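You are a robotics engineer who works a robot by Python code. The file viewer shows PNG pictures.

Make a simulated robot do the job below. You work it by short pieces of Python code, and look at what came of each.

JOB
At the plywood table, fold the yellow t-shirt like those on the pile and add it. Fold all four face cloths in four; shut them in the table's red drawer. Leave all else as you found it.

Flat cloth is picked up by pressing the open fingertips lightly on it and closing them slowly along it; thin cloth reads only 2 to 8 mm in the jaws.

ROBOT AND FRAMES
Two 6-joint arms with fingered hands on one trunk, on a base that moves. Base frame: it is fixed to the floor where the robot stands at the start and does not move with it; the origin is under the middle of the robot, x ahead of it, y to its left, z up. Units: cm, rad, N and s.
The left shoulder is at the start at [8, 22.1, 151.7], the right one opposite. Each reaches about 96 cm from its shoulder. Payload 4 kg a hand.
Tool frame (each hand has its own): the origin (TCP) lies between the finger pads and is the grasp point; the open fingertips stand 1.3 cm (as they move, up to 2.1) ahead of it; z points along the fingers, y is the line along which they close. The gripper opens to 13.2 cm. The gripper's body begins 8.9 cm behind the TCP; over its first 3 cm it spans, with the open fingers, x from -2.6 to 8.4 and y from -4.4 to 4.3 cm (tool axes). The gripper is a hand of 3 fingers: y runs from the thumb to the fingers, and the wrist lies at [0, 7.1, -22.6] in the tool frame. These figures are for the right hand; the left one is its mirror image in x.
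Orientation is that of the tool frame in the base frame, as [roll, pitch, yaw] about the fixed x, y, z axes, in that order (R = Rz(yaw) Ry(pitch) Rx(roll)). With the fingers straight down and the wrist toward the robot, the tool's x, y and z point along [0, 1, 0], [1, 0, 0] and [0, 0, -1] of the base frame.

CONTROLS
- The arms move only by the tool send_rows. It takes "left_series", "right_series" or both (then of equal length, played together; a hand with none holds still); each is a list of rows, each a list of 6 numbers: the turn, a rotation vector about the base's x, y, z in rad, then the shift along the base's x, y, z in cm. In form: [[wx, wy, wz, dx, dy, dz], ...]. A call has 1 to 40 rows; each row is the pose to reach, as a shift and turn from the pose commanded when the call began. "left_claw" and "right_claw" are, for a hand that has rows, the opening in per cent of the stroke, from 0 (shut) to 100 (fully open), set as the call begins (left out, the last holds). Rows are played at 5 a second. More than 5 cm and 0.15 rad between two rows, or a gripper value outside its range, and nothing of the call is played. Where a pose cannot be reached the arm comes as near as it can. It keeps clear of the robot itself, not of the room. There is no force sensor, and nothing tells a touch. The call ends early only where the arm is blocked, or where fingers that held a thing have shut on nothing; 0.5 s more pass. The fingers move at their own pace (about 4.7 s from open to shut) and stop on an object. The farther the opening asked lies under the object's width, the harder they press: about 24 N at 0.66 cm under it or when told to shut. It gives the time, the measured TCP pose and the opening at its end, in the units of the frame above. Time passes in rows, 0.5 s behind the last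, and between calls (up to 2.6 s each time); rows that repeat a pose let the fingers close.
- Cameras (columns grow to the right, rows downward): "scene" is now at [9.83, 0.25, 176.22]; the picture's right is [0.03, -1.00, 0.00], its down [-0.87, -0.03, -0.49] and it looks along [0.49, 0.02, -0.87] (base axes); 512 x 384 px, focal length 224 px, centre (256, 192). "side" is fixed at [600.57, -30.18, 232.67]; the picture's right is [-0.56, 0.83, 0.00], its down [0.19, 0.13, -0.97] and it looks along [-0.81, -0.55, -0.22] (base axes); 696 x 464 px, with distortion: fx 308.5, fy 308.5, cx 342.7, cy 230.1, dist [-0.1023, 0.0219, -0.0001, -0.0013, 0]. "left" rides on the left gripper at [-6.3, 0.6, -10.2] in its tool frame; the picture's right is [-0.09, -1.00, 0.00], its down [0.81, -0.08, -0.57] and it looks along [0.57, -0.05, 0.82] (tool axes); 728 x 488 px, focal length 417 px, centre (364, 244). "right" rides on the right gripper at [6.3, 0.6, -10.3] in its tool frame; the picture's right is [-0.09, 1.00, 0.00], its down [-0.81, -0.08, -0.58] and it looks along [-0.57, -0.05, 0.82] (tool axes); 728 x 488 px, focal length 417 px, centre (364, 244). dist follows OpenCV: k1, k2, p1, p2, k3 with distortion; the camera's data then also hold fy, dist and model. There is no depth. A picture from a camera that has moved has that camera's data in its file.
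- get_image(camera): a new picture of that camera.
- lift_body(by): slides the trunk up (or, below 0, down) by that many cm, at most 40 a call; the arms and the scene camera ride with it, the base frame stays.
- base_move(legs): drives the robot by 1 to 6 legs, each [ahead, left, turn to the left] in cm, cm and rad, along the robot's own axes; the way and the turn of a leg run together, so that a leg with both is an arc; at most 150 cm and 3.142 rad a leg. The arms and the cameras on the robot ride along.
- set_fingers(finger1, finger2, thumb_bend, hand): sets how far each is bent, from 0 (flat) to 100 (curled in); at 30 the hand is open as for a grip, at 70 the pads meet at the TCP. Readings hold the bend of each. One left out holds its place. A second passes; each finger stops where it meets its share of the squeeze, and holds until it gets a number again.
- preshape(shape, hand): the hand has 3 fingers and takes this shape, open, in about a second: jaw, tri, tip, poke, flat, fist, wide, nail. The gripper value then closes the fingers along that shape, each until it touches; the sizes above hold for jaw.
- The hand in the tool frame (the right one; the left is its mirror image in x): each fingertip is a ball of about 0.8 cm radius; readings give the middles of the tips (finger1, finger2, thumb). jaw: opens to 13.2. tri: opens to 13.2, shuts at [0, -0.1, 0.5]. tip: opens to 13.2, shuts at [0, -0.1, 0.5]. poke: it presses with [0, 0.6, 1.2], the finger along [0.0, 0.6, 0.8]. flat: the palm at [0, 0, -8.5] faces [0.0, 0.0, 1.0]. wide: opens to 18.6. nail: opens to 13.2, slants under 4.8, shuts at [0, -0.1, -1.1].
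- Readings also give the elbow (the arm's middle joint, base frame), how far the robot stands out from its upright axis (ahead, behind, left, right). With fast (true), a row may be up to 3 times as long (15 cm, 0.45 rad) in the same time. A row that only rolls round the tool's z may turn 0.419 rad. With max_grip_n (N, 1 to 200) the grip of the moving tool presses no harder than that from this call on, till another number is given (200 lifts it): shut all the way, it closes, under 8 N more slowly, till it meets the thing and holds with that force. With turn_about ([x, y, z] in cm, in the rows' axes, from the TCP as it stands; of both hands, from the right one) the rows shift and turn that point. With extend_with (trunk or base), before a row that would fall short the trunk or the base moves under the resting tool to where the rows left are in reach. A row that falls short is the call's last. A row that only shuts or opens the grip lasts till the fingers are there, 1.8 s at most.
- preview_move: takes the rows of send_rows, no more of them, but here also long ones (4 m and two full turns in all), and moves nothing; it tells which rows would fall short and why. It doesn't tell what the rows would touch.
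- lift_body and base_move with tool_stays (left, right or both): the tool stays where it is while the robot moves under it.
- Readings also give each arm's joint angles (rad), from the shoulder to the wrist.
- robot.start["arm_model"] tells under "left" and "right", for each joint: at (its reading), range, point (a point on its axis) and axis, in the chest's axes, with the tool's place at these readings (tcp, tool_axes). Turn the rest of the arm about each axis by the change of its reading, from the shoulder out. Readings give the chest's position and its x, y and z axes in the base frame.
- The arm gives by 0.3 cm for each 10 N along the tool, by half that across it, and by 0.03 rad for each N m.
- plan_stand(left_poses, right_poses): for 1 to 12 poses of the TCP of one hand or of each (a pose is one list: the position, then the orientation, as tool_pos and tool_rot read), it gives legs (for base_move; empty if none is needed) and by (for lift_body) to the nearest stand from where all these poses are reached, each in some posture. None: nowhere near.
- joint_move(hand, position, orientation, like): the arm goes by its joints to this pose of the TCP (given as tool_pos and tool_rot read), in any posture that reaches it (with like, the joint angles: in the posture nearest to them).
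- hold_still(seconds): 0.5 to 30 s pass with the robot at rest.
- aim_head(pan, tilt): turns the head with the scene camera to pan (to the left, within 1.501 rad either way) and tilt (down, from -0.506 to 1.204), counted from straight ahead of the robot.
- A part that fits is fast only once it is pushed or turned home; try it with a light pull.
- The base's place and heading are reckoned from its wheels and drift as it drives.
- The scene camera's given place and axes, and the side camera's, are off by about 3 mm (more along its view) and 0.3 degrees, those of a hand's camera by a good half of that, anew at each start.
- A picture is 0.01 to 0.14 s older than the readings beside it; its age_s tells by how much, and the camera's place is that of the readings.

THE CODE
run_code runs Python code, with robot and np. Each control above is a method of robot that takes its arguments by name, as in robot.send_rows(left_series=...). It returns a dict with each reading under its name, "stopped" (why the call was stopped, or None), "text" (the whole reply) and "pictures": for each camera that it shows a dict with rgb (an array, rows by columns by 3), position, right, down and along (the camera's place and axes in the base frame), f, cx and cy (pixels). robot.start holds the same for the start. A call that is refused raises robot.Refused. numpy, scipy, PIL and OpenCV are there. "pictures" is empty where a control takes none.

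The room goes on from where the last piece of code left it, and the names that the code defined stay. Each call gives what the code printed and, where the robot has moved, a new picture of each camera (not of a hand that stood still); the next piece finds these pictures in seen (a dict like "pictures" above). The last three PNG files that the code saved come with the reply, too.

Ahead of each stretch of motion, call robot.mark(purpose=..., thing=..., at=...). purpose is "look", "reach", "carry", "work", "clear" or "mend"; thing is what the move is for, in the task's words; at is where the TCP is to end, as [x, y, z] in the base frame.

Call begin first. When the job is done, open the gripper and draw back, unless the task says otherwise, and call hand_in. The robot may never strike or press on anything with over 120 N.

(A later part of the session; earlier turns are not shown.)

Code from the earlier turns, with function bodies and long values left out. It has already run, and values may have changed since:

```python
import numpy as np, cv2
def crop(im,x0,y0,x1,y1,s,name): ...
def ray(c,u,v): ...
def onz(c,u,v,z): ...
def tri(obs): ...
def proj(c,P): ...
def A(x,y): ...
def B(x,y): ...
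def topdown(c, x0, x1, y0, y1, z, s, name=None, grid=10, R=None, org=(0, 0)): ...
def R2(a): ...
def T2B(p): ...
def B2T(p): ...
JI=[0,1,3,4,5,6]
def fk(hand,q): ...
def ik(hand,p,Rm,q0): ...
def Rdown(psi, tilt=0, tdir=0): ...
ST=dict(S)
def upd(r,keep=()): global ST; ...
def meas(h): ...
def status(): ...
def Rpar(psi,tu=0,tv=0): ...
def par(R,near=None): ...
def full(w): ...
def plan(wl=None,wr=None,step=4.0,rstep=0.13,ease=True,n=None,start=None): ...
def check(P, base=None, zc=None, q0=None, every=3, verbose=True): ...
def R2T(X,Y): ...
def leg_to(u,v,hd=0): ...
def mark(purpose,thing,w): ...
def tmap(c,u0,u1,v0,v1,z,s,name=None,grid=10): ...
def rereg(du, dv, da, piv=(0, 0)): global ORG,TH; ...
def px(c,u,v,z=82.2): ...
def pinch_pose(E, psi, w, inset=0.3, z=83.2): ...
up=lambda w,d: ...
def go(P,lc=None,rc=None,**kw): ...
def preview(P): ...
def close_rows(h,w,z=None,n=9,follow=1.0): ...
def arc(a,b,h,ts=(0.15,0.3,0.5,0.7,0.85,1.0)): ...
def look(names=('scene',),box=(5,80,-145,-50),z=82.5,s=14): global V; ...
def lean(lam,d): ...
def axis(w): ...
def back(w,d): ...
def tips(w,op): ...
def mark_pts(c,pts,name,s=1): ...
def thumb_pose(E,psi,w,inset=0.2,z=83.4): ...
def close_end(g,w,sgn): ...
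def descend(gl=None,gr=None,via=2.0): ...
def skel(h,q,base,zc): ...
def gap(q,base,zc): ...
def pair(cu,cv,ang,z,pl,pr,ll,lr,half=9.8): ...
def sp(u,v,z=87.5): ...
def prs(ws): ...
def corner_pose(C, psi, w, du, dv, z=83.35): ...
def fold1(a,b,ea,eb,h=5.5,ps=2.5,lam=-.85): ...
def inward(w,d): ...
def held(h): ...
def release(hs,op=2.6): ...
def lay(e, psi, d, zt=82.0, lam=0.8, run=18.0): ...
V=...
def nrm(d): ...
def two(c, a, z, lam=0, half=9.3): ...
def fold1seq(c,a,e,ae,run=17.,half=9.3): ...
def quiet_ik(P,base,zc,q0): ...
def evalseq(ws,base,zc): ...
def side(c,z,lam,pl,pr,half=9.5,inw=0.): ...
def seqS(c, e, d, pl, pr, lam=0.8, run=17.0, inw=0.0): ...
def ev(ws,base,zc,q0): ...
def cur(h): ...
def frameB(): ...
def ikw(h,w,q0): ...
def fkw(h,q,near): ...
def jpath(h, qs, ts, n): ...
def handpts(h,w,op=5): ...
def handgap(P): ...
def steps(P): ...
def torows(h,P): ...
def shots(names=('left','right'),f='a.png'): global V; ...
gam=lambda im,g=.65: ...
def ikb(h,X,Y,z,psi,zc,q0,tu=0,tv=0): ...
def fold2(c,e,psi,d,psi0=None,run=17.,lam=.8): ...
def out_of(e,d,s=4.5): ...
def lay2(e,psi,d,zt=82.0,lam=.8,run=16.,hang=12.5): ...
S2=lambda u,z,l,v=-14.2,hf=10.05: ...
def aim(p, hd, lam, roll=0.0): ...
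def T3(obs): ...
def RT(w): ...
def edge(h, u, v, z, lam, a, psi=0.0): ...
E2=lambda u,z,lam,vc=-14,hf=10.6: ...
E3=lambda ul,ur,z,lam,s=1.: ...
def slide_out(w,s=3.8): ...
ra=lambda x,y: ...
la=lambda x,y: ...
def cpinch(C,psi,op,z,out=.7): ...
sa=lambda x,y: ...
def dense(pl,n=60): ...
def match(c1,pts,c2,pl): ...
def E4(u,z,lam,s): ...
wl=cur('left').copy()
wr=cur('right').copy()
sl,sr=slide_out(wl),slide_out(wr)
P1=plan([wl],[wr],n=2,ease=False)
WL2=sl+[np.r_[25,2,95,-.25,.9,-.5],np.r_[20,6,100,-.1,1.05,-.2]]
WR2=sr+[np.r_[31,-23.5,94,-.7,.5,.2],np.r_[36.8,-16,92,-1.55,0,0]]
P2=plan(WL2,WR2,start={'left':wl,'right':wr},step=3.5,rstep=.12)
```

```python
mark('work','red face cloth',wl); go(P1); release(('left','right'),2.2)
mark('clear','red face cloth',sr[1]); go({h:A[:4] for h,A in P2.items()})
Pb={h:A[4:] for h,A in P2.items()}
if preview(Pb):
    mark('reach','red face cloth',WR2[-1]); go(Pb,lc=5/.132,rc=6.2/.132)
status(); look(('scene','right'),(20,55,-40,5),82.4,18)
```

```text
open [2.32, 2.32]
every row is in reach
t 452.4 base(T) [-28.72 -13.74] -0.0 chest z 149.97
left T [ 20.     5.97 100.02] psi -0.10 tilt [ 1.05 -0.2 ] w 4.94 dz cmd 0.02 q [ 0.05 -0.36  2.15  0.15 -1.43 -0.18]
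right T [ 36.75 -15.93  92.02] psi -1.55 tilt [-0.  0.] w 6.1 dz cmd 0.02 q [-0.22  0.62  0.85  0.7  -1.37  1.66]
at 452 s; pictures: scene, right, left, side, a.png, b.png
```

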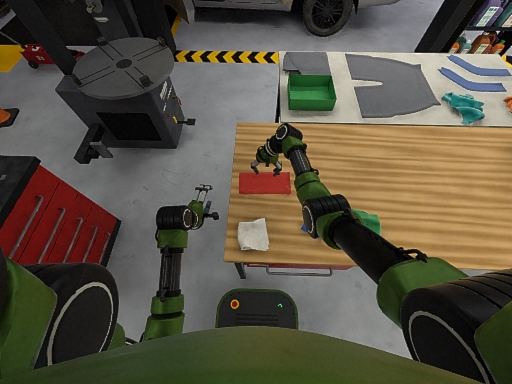

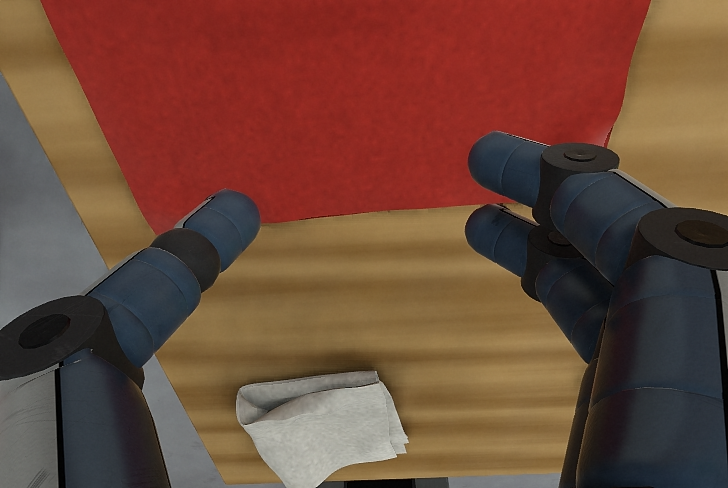

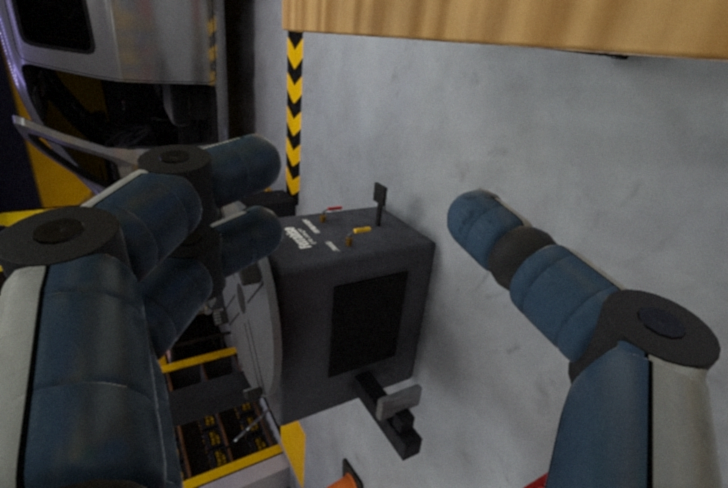

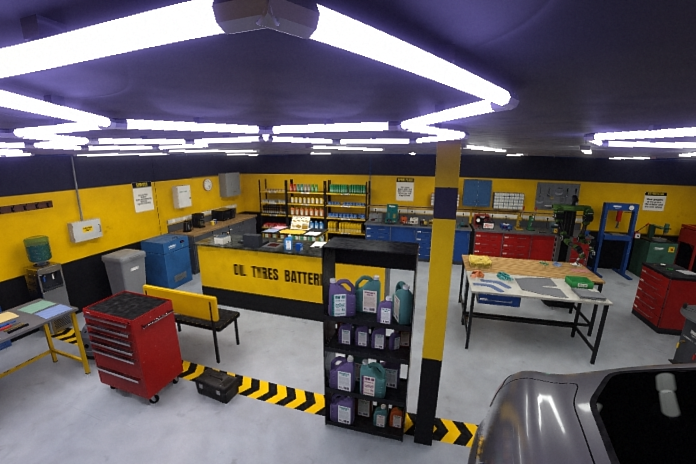

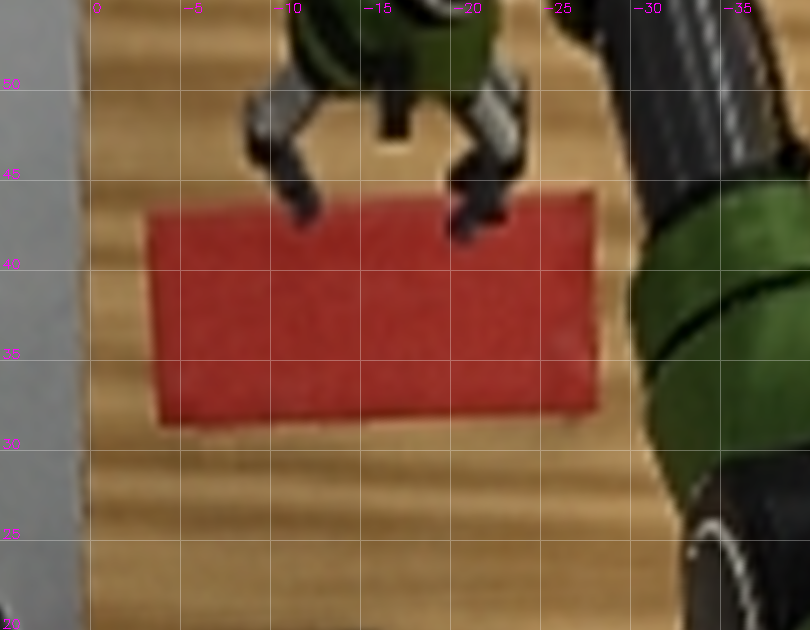

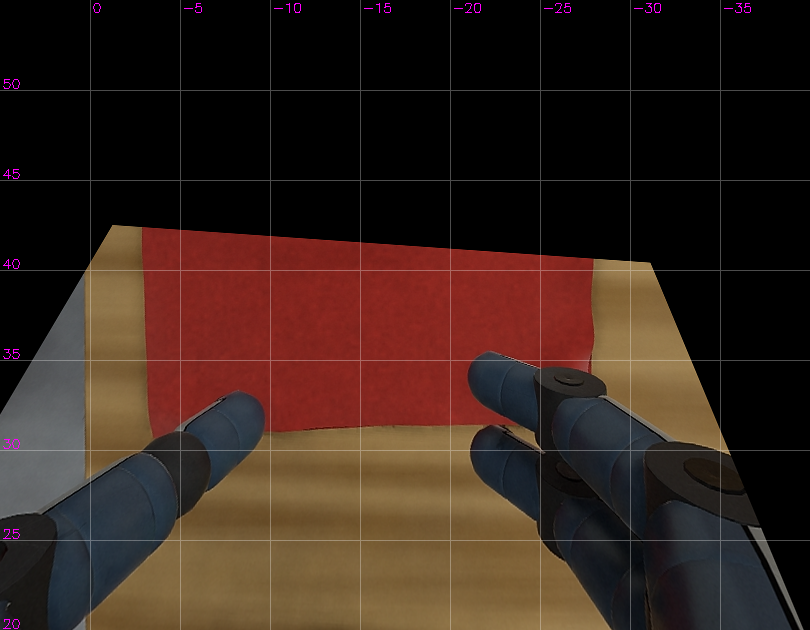

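```python
wp=np.r_[36.9,-15.5,83.3,-1.54,0,0]
P=plan(None,[np.r_[36.9,-15.5,86,-1.54,0,0],wp],step=2.5)
check(P,verbose=False)
if preview(P):
    mark('reach','red face cloth',wp); go(P); status()
    go({'right':np.array([wp])},rc=0); status(); print(held('right'))
    shots(('right',)); tmap(V['scene'],20,55,-40,5,82.4,18,'b.png',5)
```

```text
right n 6 worst 1.57 margin 0.18 maxdq 0.28 elbow z 123
right hand would fall short: row 4, 5, 6 (row 4: the arm is stretched; short by 0.3 cm and 0.0 rad; the last pose is in reach with the trunk moved by -15.0 cm; with extend_with the robot looks for a place from which the rows are in reach)
at 452 s; pictures: scene, side
```

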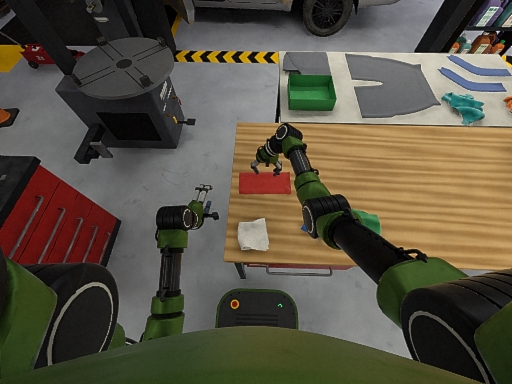

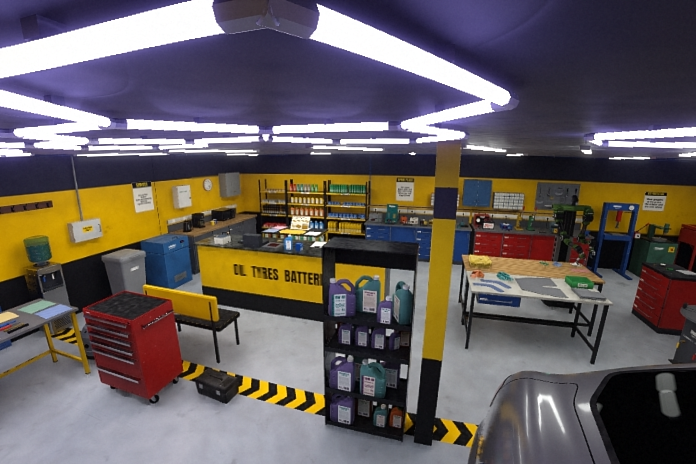

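```python
for zc in (144,143,140):
    check({'right':np.array([np.r_[36.9,-15.5,z,-1.54,0,0] for z in (86,83.3)])},zc=zc)
crop(V['scene']['rgb'],220,245,370,290,7,'a.png')
```

```text
r 0 [ 36.9  -15.5   86.    -1.54   0.     0.  ] [-0.23  0.65  0.79  0.7  -1.35  1.64] e 0.00 m 0.66
r 1 [ 36.9  -15.5   83.3   -1.54   0.     0.  ] [-0.23  0.7   0.63  0.72 -1.26  1.56] e 0.00 m 0.59
right n 2 worst 0.00 margin 0.59 maxdq 0.16 elbow z 117
r 0 [ 36.9  -15.5   86.    -1.54   0.     0.  ] [-0.23  0.64  0.84  0.7  -1.38  1.66] e 0.00 m 0.63
r 1 [ 36.9  -15.5   83.3   -1.54   0.     0.  ] [-0.23  0.68  0.7   0.71 -1.3   1.59] e 0.00 m 0.66
right n 2 worst 0.00 margin 0.63 maxdq 0.14 elbow z 115
r 0 [ 36.9  -15.5   86.    -1.54   0.     0.  ] [-0.23  0.63  0.96  0.69 -1.46  1.73] e 0.00 m 0.55
r 1 [ 36.9  -15.5   83.3   -1.54   0.     0.  ] [-0.23  0.64  0.85  0.7  -1.39  1.67] e 0.00 m 0.62
right n 2 worst 0.00 margin 0.55 maxdq 0.11 elbow z 112
at 452 s; pictures: a.png
```

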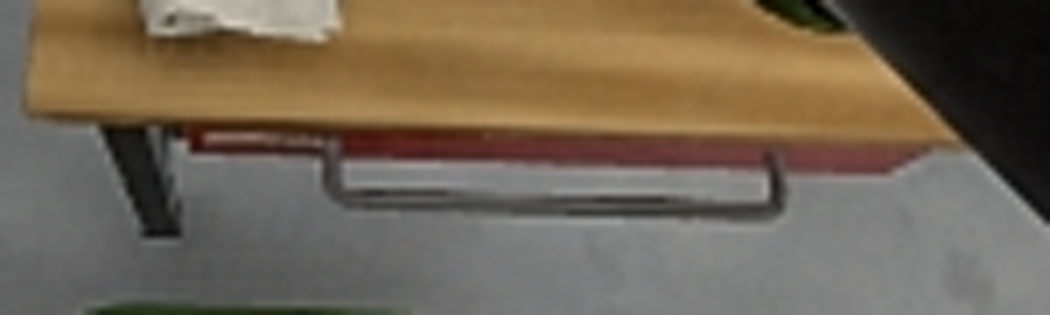

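```python
cH1=V['scene']
mark('reach','red face cloth',wp); upd(robot.lift_body(by=-6.5)); status()
P=plan(None,[wp],n=2,ease=False)
if preview(P):
    go(P); status()
    go({'right':np.array([wp])},rc=0); status(); print(held('right'))
    shots(('right',)); tmap(V['scene'],20,55,-40,5,82.4,18,'b.png',5)
```

```text
t 453.7 base(T) [-28.71 -13.74] -0.0 chest z 143.49
left T [19.93  5.97 93.64] psi -0.10 tilt [ 1.05 -0.2 ] w 4.94 dz cmd 0.00 q [ 0.05 -0.37  2.15  0.15 -1.43 -0.18]
right T [ 36.8  -15.9   85.58] psi -1.55 tilt [-0.  0.] w 6.1 dz cmd 0.00 q [-0.22  0.62  0.85  0.7  -1.37  1.66]
every row is in reach
t 454.7 base(T) [-28.72 -13.74] -0.0 chest z 143.52
left T [19.85  5.96 93.59] psi -0.10 tilt [ 1.05 -0.2 ] w 4.94 dz cmd -0.05 q [ 0.05 -0.37  2.15  0.15 -1.43 -0.18]
right T [ 36.94 -15.51  83.53] psi -1.55 tilt [ 0. -0.] w 6.13 dz cmd 0.23 q [-0.22  0.66  0.72  0.71 -1.29  1.6 ]
t 458.6 base(T) [-28.72 -13.74] 0.002 chest z 143.51
left T [19.97  5.97 93.54] psi -0.10 tilt [ 1.05 -0.2 ] w 4.94 dz cmd -0.10 q [ 0.05 -0.36  2.15  0.15 -1.43 -0.18]
right T [ 37.02 -15.46  83.51] psi -1.55 tilt [0. 0.] w 0.0 dz cmd 0.21 q [-0.22  0.67  0.72  0.72 -1.29  1.6 ]
[0.22 0.26]
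at 459 s; pictures: scene, right, left, side, a.png, b.png
```

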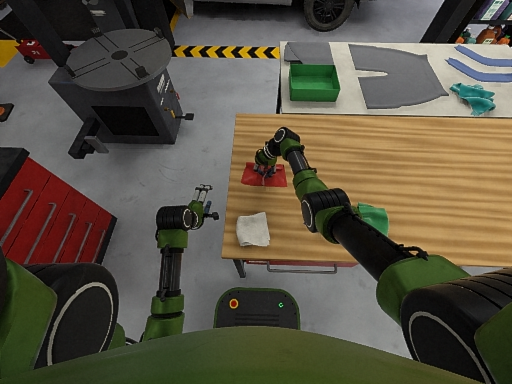

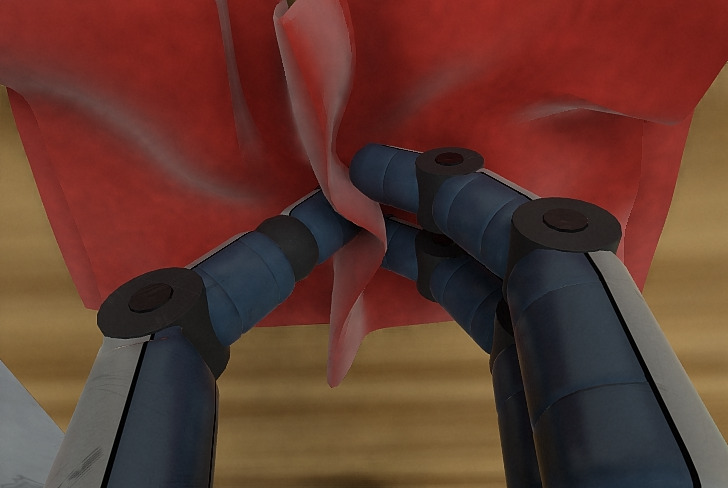

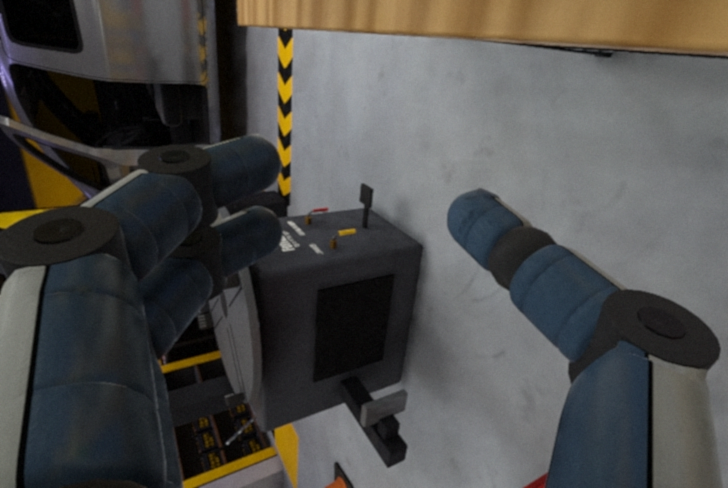

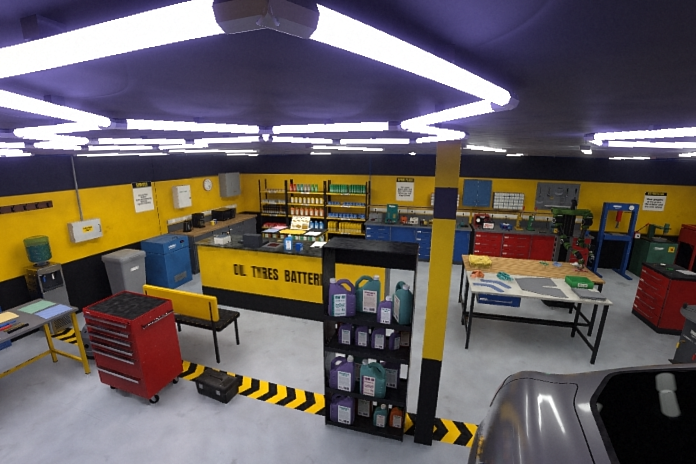

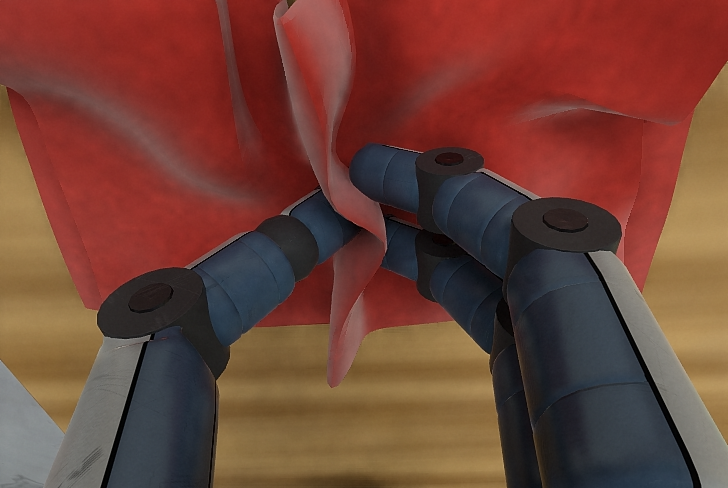

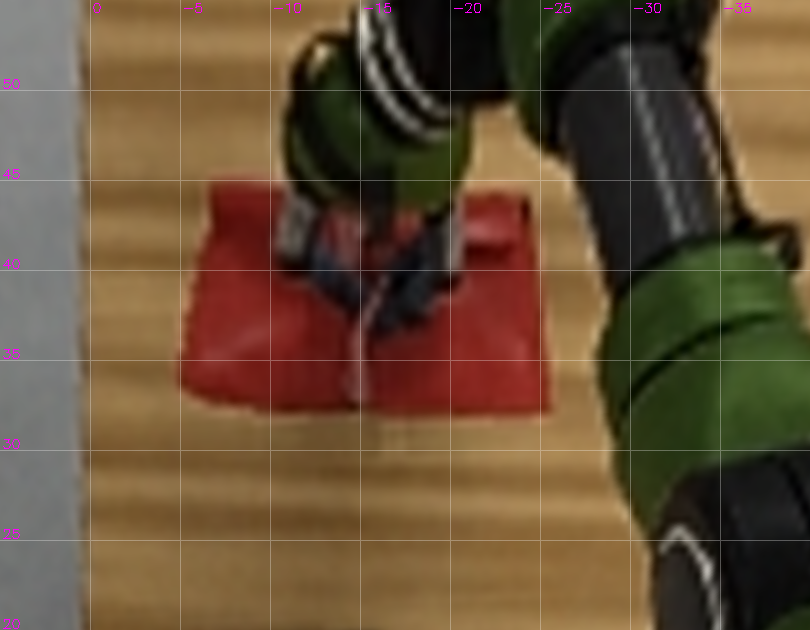

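```python
cH2=V['scene']; crop(cH2['rgb'],220,245,370,290,7,'a.png')
for z in (74,76,78):
    print(z,[px(cH1,220+x/7-.5,245+y/7-.5,z).round(1) for x,y in ((335,197),(778,212),(335,150),(775,155))])
print(JI)
print({k:v for k,v in ST.items() if 'stands' in k or 'out' in k})
```

```text
74 [array([ -2. , -17.8,  74. ]), array([ -2. , -44.7,  74. ]), array([  0.8, -17.7,  74. ]), array([  1.4, -44.9,  74. ])]
76 [array([ -2.3, -17.7,  76. ]), array([ -2.3, -44.1,  76. ]), array([  0.4, -17.7,  76. ]), array([  1. , -44.3,  76. ])]
78 [array([ -2.7, -17.6,  78. ]), array([ -2.6, -43.5,  78. ]), array([ -0. , -17.6,  78. ]), array([  0.6, -43.7,  78. ])]
[0, 1, 3, 4, 5, 6]
{'stands out': [74.0, 29.0, 30.0, 31.0], "left joints allow a turn about the tool's z of": [2.618, -1.745], "right joints allow a turn about the tool's z of": [1.047, -0.349], 'left hand out of reach, approached as far as the arm can': "row 9 (row 9: the arm would meet the robot's body; short by 1.0 cm and 0.0 rad)"}
at 459 s; pictures: a.png
```

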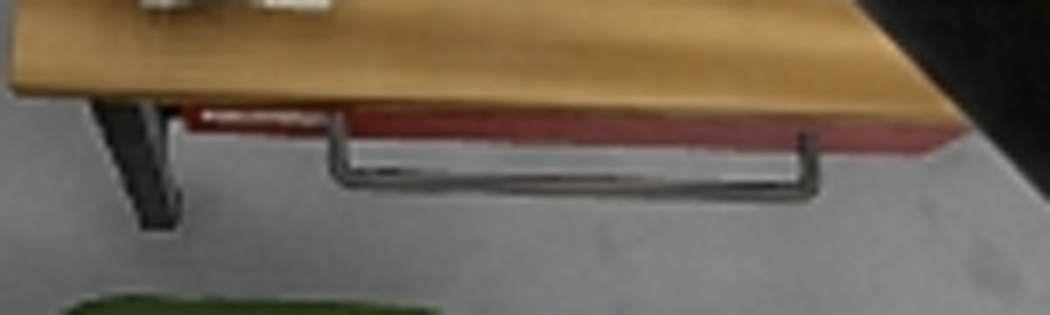

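```python
qL=np.array(ST['left_joint angles'])
for zc in (143.5,136):
  for Y in (10,2,-6):
    for l0,l1 in ((.9,.5),(.7,.2),(.6,0),(.9,.9)):
        q=qL.copy(); out=[]
        for X,l in zip(np.linspace(47,17,4),np.linspace(l0,l1,4)):
            q,e,m=ikb('left',X,Y,76,0.,zc,q,l,0); out.append((round(e,1),round(m,2)))
        f=fk('left',q)[2]
        print(zc,Y,l0,l1,out,q[JI].round(2),'elbow',(f[3]+[0,0,zc]).round(0),'wrist',(f[5]+[0,0,zc]).round(0))
```

```text
143.5 10 0.9 0.5 [(0.0, 0.82), (0.0, 0.69), (0.0, 0.61), (0.0, 0.51)] [-1.23 -0.64  1.97  0.19 -1.39  1.19] elbow [  1.  40. 111.] wrist [12. 10. 99.]
143.5 10 0.7 0.2 [(0.0, 0.56), (0.0, 0.4), (0.0, 0.29), (0.0, 0.28)] [-0.82 -0.55  1.93  0.36 -1.73  0.81] elbow [ -3.  34. 110.] wrist [ 19.  10. 100.]
143.5 10 0.6 0 [(0.0, 0.45), (0.0, 0.25), (0.0, 0.11), (0.0, 0.05)] [-0.65 -0.45  1.85  0.43 -1.96  0.69] elbow [ -3.  30. 108.] wrist [24. 10. 99.]
143.5 10 0.9 0.9 [(0.0, 0.82), (0.0, 0.72), (0.0, 0.56), (0.5, 0.0)] [-1.87 -0.61  1.84 -0.19 -1.3   1.93] elbow [ 13.  39. 111.] wrist [ 4. 10. 96.]
143.5 2 0.9 0.5 [(0.0, 0.79), (0.0, 0.64), (0.0, 0.55), (0.0, 0.51)] [-1.36 -0.45  1.87  0.2  -1.46  1.33] elbow [  5.  35. 108.] wrist [12.  2. 99.]
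143.5 2 0.7 0.2 [(0.0, 0.57), (0.0, 0.4), (0.0, 0.31), (0.0, 0.31)] [-1.06 -0.38  1.83  0.43 -1.7   1.06] elbow [  3.  31. 107.] wrist [ 19.   2. 100.]
143.5 2 0.6 0 [(0.0, 0.46), (0.0, 0.27), (0.0, 0.16), (0.0, 0.13)] [-0.9  -0.31  1.75  0.56 -1.88  0.95] elbow [  3.  28. 107.] wrist [24.  2. 99.]
143.5 2 0.9 0.9 [(0.0, 0.79), (0.0, 0.77), (0.0, 0.57), (0.0, 0.08)] [-1.79 -0.42  1.74 -0.2  -1.37  1.83] elbow [ 10.  33. 108.] wrist [ 3.  2. 96.]
143.5 -6 0.9 0.5 [(0.0, 0.77), (0.0, 0.62), (0.0, 0.52), (0.0, 0.45)] [-1.42 -0.24  1.72  0.2  -1.51  1.4 ] elbow [  7.  27. 106.] wrist [12. -6. 99.]
143.5 -6 0.7 0.2 [(0.0, 0.59), (0.0, 0.42), (0.0, 0.33), (0.0, 0.33)] [-1.19 -0.19  1.69  0.46 -1.68  1.19] elbow [  7.  25. 106.] wrist [ 19.  -6. 100.]
143.5 -6 0.6 0 [(0.0, 0.5), (0.0, 0.31), (0.0, 0.21), (0.0, 0.2)] [-1.05 -0.14  1.6   0.61 -1.81  1.1 ] elbow [  7.  23. 106.] wrist [24. -6. 99.]
143.5 -6 0.9 0.9 [(0.0, 0.77), (0.0, 0.72), (0.0, 0.49), (0.0, 0.14)] [-1.73 -0.22  1.59 -0.2  -1.41  1.76] elbow [  9.  26. 106.] wrist [ 3. -6. 96.]
136 10 0.9 0.5 [(0.0, 0.6), (0.0, 0.48), (0.0, 0.41), (0.0, 0.35)] [-1.23 -0.7   2.21  0.19 -1.58  1.22] elbow [  1.  42. 105.] wrist [12. 10. 99.]
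136 10 0.7 0.2 [(0.0, 0.34), (0.0, 0.18), (0.0, 0.09), (0.0, 0.09)] [-0.81 -0.59  2.18  0.38 -1.92  0.89] elbow [ -4.  35. 103.] wrist [ 19.  10. 100.]
136 10 0.6 0 [(0.0, 0.23), (0.0, 0.03), (1.9, 0.0), (2.5, 0.0)] [-0.73 -0.54  2.1   0.48 -2.01  0.85] elbow [ -4.  33. 102.] wrist [21. 10. 98.]
136 10 0.9 0.9 [(0.0, 0.6), (0.0, 0.56), (0.0, 0.47), (0.5, 0.0)] [-1.87 -0.68  2.1  -0.18 -1.49  1.89] elbow [ 14.  42. 104.] wrist [ 4. 10. 96.]
136 2 0.9 0.5 [(0.0, 0.57), (0.0, 0.43), (0.0, 0.34), (0.0, 0.34)] [-1.36 -0.48  2.11  0.2  -1.67  1.37] elbow [  5.  36. 101.] wrist [12.  2. 99.]
136 2 0.7 0.2 [(0.0, 0.34), (0.0, 0.19), (0.0, 0.1), (0.0, 0.11)] [-1.05 -0.41  2.07  0.46 -1.89  1.15] elbow [  2.  32. 100.] wrist [ 19.   2. 100.]
136 2 0.6 0 [(0.0, 0.24), (0.0, 0.06), (1.0, 0.0), (1.0, 0.0)] [-0.92 -0.35  1.99  0.6  -2.01  1.09] elbow [  2.  30. 100.] wrist [23.  2. 98.]
136 2 0.9 0.9 [(0.0, 0.57), (0.0, 0.56), (0.0, 0.53), (0.0, 0.08)] [-1.78 -0.47  1.99 -0.2  -1.57  1.79] elbow [ 11.  35. 101.] wrist [ 3.  2. 96.]
136 -6 0.9 0.5 [(0.0, 0.55), (0.0, 0.4), (0.0, 0.31), (0.0, 0.29)] [-1.42 -0.26  1.95  0.2  -1.72  1.45] elbow [ 7. 28. 99.] wrist [12. -6. 99.]
136 -6 0.7 0.2 [(0.0, 0.36), (0.0, 0.2), (0.0, 0.12), (0.0, 0.13)] [-1.19 -0.21  1.92  0.48 -1.87  1.29] elbow [ 6. 26. 99.] wrist [ 19.  -6. 100.]
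136 -6 0.6 0 [(0.0, 0.27), (0.0, 0.1), (0.0, 0.01), (0.0, 0.02)] [-1.05 -0.16  1.84  0.66 -1.99  1.23] elbow [ 7. 24. 98.] wrist [24. -6. 99.]
136 -6 0.9 0.9 [(0.0, 0.55), (0.0, 0.51), (0.0, 0.46), (0.0, 0.14)] [-1.73 -0.26  1.84 -0.2  -1.62  1.72] elbow [ 9. 28. 99.] wrist [ 3. -6. 96.]
at 459 s; pictures: none, as the robot has not moved
```

```python
WR=[np.r_[36.8,-15.6,90,-1.54,0,0],np.r_[35,-17.5,97,-1.54,0,0],np.r_[26,-31,100,-1.55,0.05,0.1]]
WL=[np.r_[18,3,94.5,-.08,1.,-.15],np.r_[15,-1,95,-.04,.9,-.08],np.r_[11,-6,95,0,.8,0]]
P=plan(WL,WR,step=2.8); check(P,every=3); print(handgap(P)); preview(P)
```

```text
l 0 [19.73  5.63 93.77 -0.1   1.05 -0.2 ] [ 0.04 -0.36  2.15  0.14 -1.44 -0.16] e 0.00 m 0.42
l 3 [17.63  2.48 94.59 -0.08  0.99 -0.14] [-0.14 -0.38  2.22  0.04 -1.54  0.05] e 0.00 m 0.35
l 6 [14.42 -1.74 95.   -0.03  0.88 -0.07] [-0.38 -0.36  2.27 -0.03 -1.72  0.32] e 0.00 m 0.29
l 9 [12.11 -4.69 95.   -0.01  0.82 -0.02] [-0.54 -0.33  2.27 -0.05 -1.82  0.51] e 0.00 m 0.18
l 12 [11.08 -5.91 95.   -0.    0.8  -0.  ] [-0.61 -0.32  2.27 -0.06 -1.86  0.59] e 0.00 m 0.15
l 13 [11.  -6.  95.  -0.   0.8 -0. ] [-0.61 -0.32  2.27 -0.06 -1.86  0.59] e 0.00 m 0.14
left n 14 worst 0.00 margin 0.14 maxdq 0.10 elbow z 107
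r 0 [ 36.9  -15.5   84.16  -1.54   0.     0.  ] [-0.22  0.67  0.72  0.71 -1.31  1.6 ] e 0.00 m 0.69
r 3 [ 36.73 -15.67  91.05  -1.54   0.     0.  ] [-0.22  0.61  1.03  0.68 -1.5   1.76] e 0.00 m 0.51
r 6 [ 34.35 -18.29  97.6   -1.54   0.     0.  ] [-0.19  0.54  1.34  0.7  -1.71  1.89] e 0.00 m 0.30
r 9 [ 30.13 -24.46  99.55  -1.54   0.02   0.04] [-0.06  0.4   1.62  0.78 -1.85  1.89] e 0.00 m 0.15
r 12 [ 26.46 -30.27 100.    -1.55   0.05   0.09] [ 0.08  0.29  1.78  0.87 -1.95  1.84] e 0.00 m 0.06
r 13 [ 26.   -31.   100.    -1.55   0.05   0.1 ] [ 0.1   0.28  1.79  0.88 -1.96  1.83] e 0.00 m 0.05
right n 14 worst 0.00 margin 0.05 maxdq 0.11 elbow z 109
[23.45 22.73 21.84 21.25 20.97 20.97 21.1  21.34 21.7  22.2  22.86 23.7  24.37 24.74]
every row is in reach
at 459 s; pictures: scene, side
```

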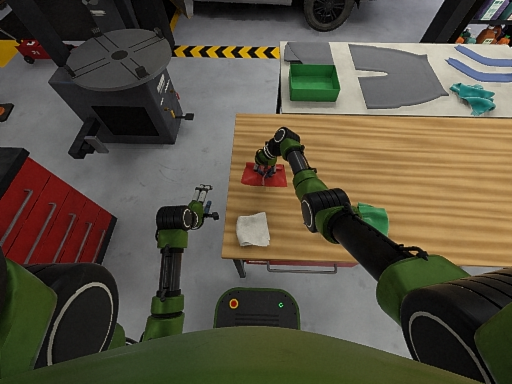

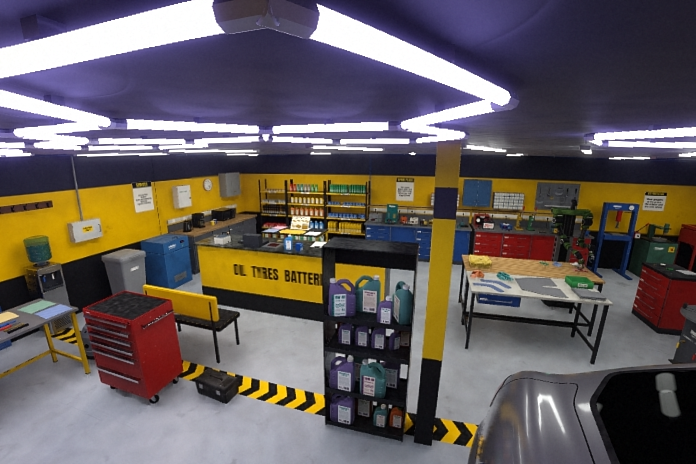

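```python
WR=[np.r_[36.8,-15.6,90,-1.54,0,0],np.r_[35.5,-17.5,96.5,-1.54,0,0],np.r_[30,-28,98.5,-1.55,0.0,0.05]]
WL=[np.r_[18,3,94,-.08,1.,-.15],np.r_[15,-1,94,-.04,.9,-.08],np.r_[11,-5,94,0,.85,0]]
P=plan(WL,WR,step=2.6); check(P,verbose=False)
if preview(P):
    mark('work','red face cloth',WR[-1]); go(P); status(); print(held('right'))
    shots(('right','left')); crop(V['scene']['rgb'],230,120,390,260,6,'b.png')
```

```text
left n 12 worst 0.00 margin 0.25 maxdq 0.12 elbow z 107
right n 12 worst 0.00 margin 0.12 maxdq 0.11 elbow z 110
every row is in reach
t 461.6 base(T) [-28.72 -13.74] 0.002 chest z 143.51
left T [11.01 -5.06 93.89] psi -0.00 tilt [0.85 0.  ] w 4.94 dz cmd -0.11 q [-0.62 -0.38  2.26 -0.09 -1.76  0.59]
right T [ 29.97 -28.02  98.48] psi -1.56 tilt [0.   0.05] w 0.0 dz cmd -0.02 q [ 0.01  0.39  1.61  0.8  -1.89  1.85]
[0.19 0.24]
at 462 s; pictures: scene, right, left, side, a.png, b.png
```

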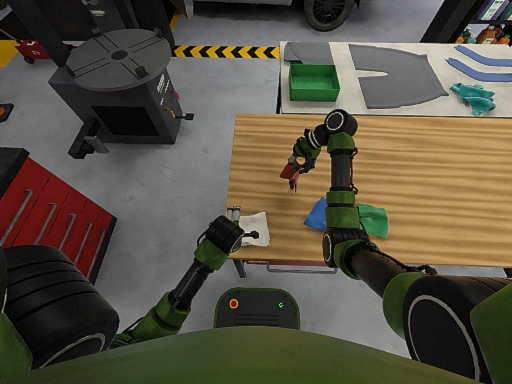

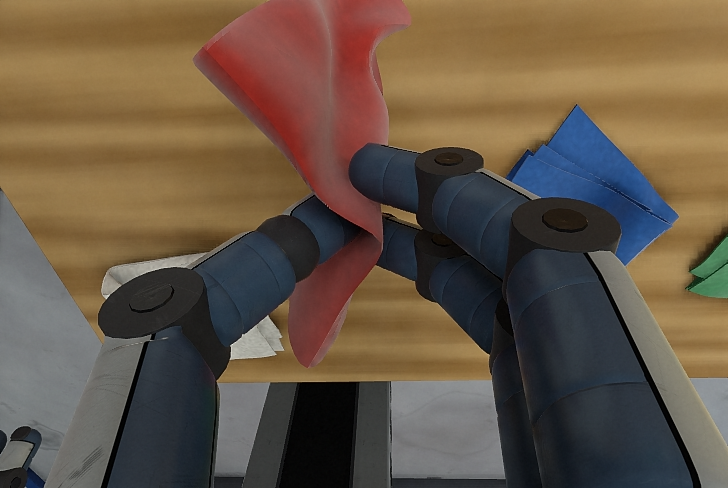

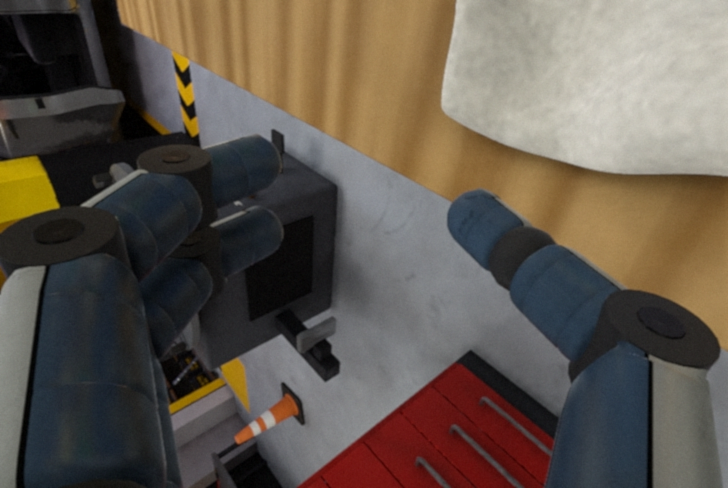

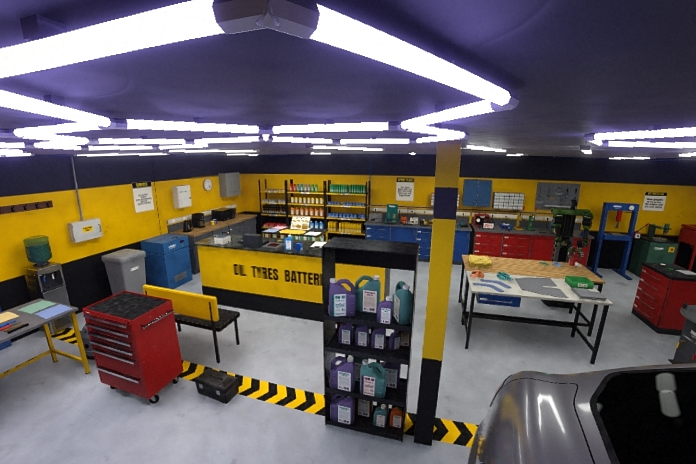

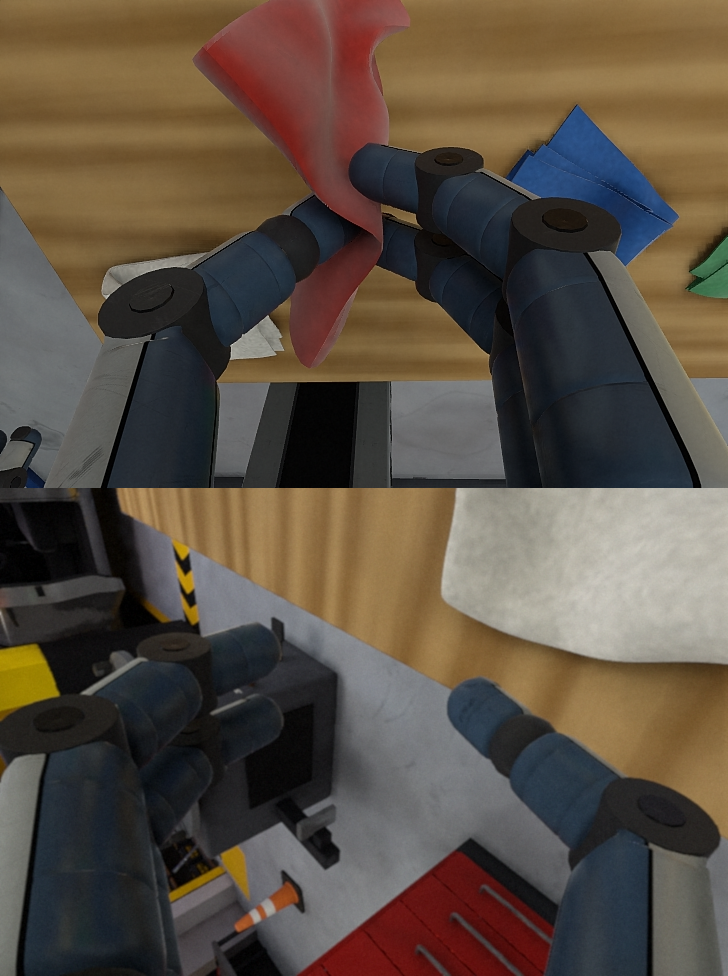

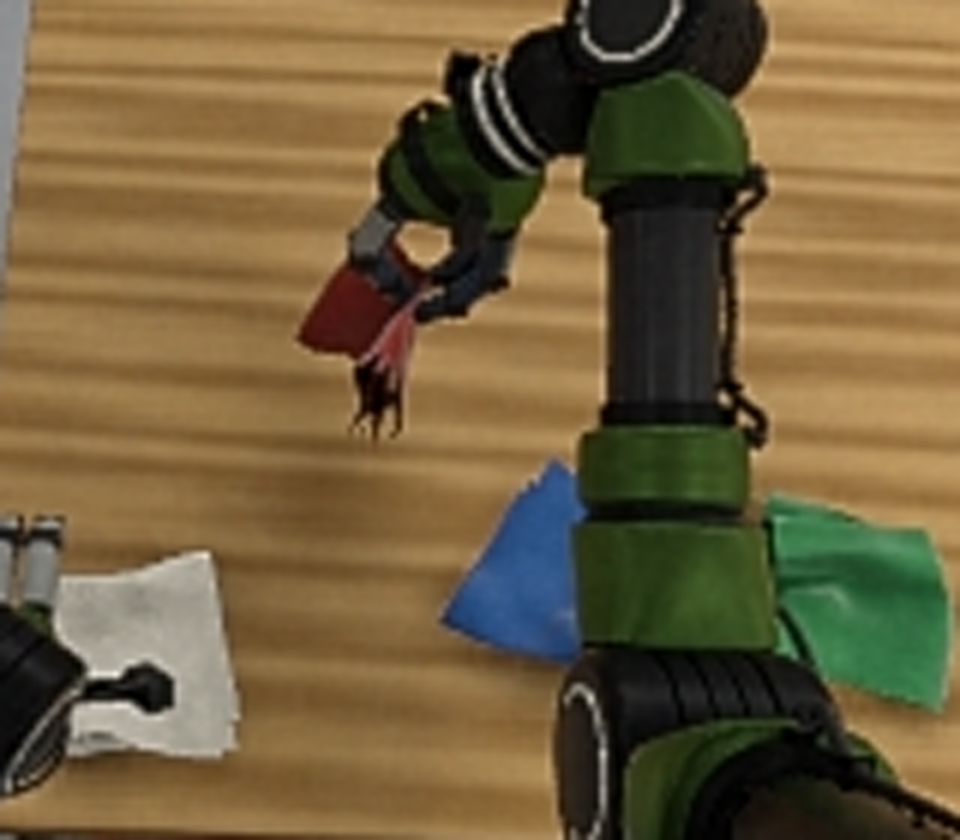

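```python
print('start',B2T(np.array([0,0,0.])))
sd=robot.get_image(camera='side')['pictures']['side']; crop(sd['rgb'],470,190,696,340,5,'a.png')
for p in ((595,266),(632,278),(515,256),(556,258),(634,322)):
    try: print(p,px(sd,*p,0).round(0))
    except Exception as e: print(e)
off=np.r_[20.8,17.8,0,0,0,0]
Wl=[np.r_[-10,-25,86,0,.85,0]+off,np.r_[-7,-29,80,0,.8,0]+off,np.r_[-2.7,-29,76,0,.8,0]+off]
P=plan(Wl,None,step=4.5); Pp=plan([np.r_[-33,-29,76,0,.35,0]+off],None,start={'left':Wl[-1]},step=3)
PP={'left':np.vstack([P['left'],Pp['left']])}; check(PP,every=3); preview(PP)
```

```text
start [-53.48 -21.08   0.  ]
(595, 266) [-266.  154.    0.]
(632, 278) [-198.  198.    0.]
(515, 256) [-302.  -19.    0.]
(556, 258) [-311.   82.    0.]
(634, 322) [15. 86. -0.]
l 0 [10.92 -5.23 92.54  0.    0.85  0.  ] [-0.61 -0.38  2.22 -0.09 -1.72  0.59] e 0.00 m 0.29
l 3 [ 12.2  -10.1   82.23   0.     0.82   0.  ] [-0.72 -0.26  1.84 -0.08 -1.49  0.72] e 0.00 m 0.52
l 6 [ 18.1 -11.2  76.    0.    0.8   0. ] [-0.62 -0.09  1.5  -0.06 -1.33  0.63] e 0.00 m 0.68
l 9 [ 12.59 -11.2   76.     0.     0.72   0.  ] [-0.69 -0.17  1.61 -0.01 -1.42  0.69] e 0.00 m 0.58
l 12 [  4.33 -11.2   76.     0.     0.6    0.  ] [-0.82 -0.28  1.73  0.08 -1.52  0.81] e 0.00 m 0.48
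l 15 [ -3.94 -11.2   76.     0.     0.47   0.  ] [-0.99 -0.37  1.82  0.19 -1.57  0.98] e 0.00 m 0.43
l 18 [-11.28 -11.2   76.     0.     0.36   0.  ] [-1.18 -0.43  1.87  0.31 -1.57  1.16] e 0.00 m 0.44
l 19 [-12.2  -11.2   76.     0.     0.35   0.  ] [-1.21 -0.44  1.87  0.33 -1.56  1.19] e 0.00 m 0.44
left n 20 worst 0.00 margin 0.29 maxdq 0.17 elbow z 106
every row is in reach
at 462 s; pictures: scene, side, a.png
```

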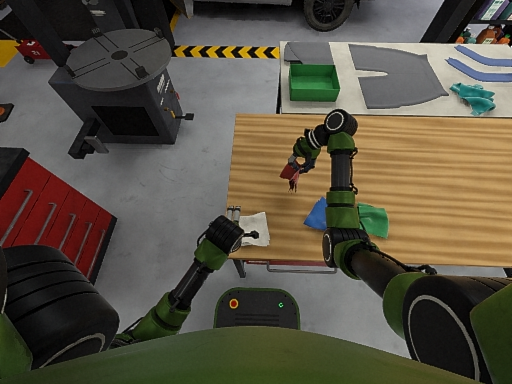

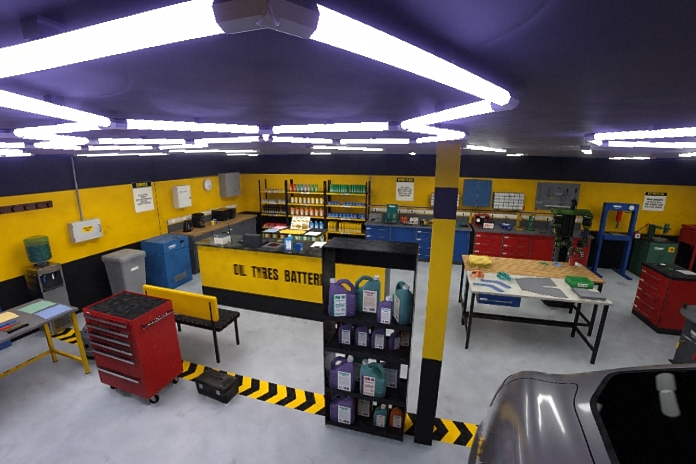

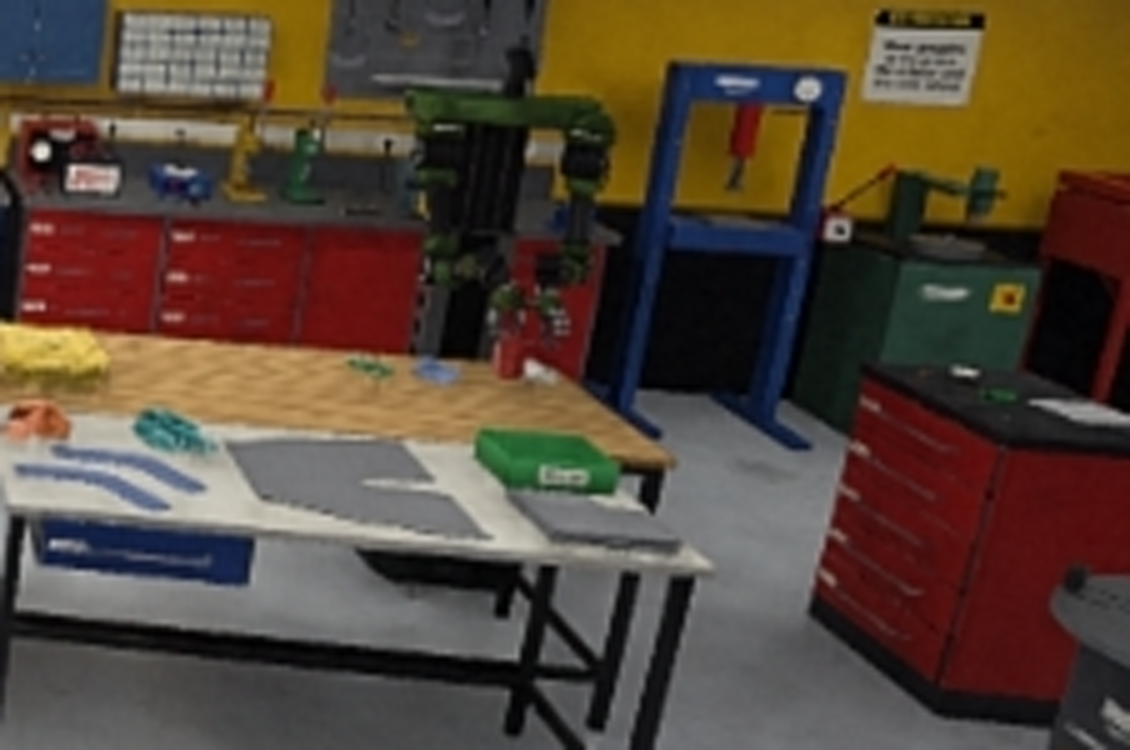

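```python
for z in (86,87,88,89): print(z,px(V['scene'],292.2,193,z).round(1),px(V['scene'],280,176.5,z).round(1))
print(T3([(V['scene'],303.5,225.3),(V['right'],678,216)]),T3([(V['scene'],322.3,196.3),(V['right'],577,104)]))
crop(gam(V['right']['rgb'],.7),470,80,728,320,4,'a.png')
```

```text
86 [ 27.  -27.1  86. ] [ 35.1 -22.2  86. ]
87 [ 26.4 -26.9  87. ] [ 34.4 -22.1  87. ]
88 [ 25.9 -26.8  88. ] [ 33.7 -21.9  88. ]
89 [ 25.3 -26.6  89. ] [ 33.1 -21.8  89. ]
(array([ 18.4 , -38.76,  83.69]), [8.23, 8.23]) (array([ 27.73, -40.37,  82.4 ]), [0.27, 0.27])
at 462 s; pictures: a.png
```

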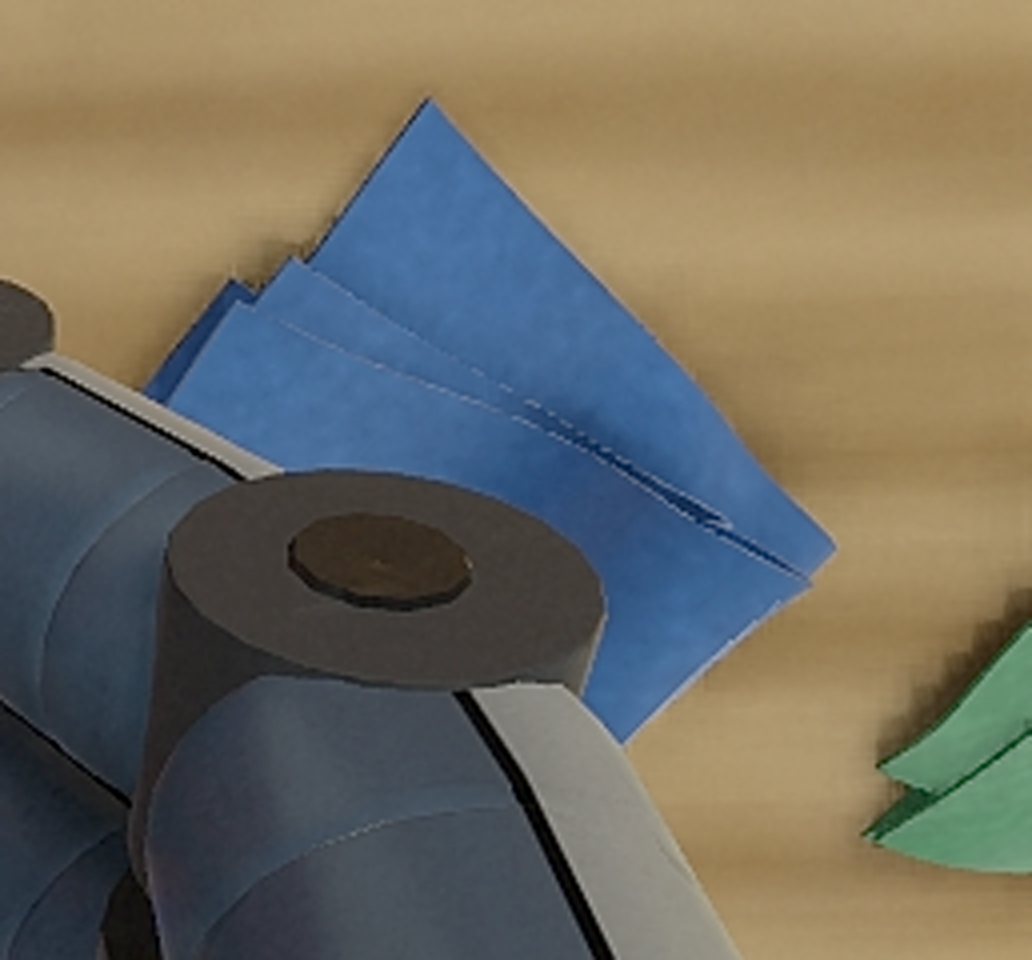

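```python
cB1=V['right']
w=np.r_[29.5,-28.5,101,-1.55,0.08,0.05]; P=plan(None,[w],n=2,ease=False); check(P,verbose=False)
if preview(P):
    mark('carry','red face cloth',np.r_[8.7,-46.3,101]); go(P)
    r=robot.base_move(legs=[leg_to(-49.5,-31.5,0)]); upd(r); print(r['stopped']); status(); print(held('right'))
    shots(('right','left')); crop(V['scene']['rgb'],150,130,370,280,5,'b.png')
```

```text
right n 2 worst 0.00 margin 0.10 maxdq 0.06 elbow z 110
every row is in reach
None
t 466.1 base(T) [-48.52 -31.32] 0.005 chest z 143.5
left T [ -9.   -22.76  93.88] psi 0.00 tilt [0.85 0.  ] w 4.94 dz cmd 0.00 q [-0.61 -0.38  2.26 -0.09 -1.76  0.59]
right T [  9.41 -46.3  100.94] psi -1.56 tilt [0.08 0.05] w 0.0 dz cmd 0.00 q [ 0.02  0.35  1.74  0.81 -1.9   1.85]
[0.15 0.18]
at 466 s; pictures: scene, right, left, side, a.png, b.png
```

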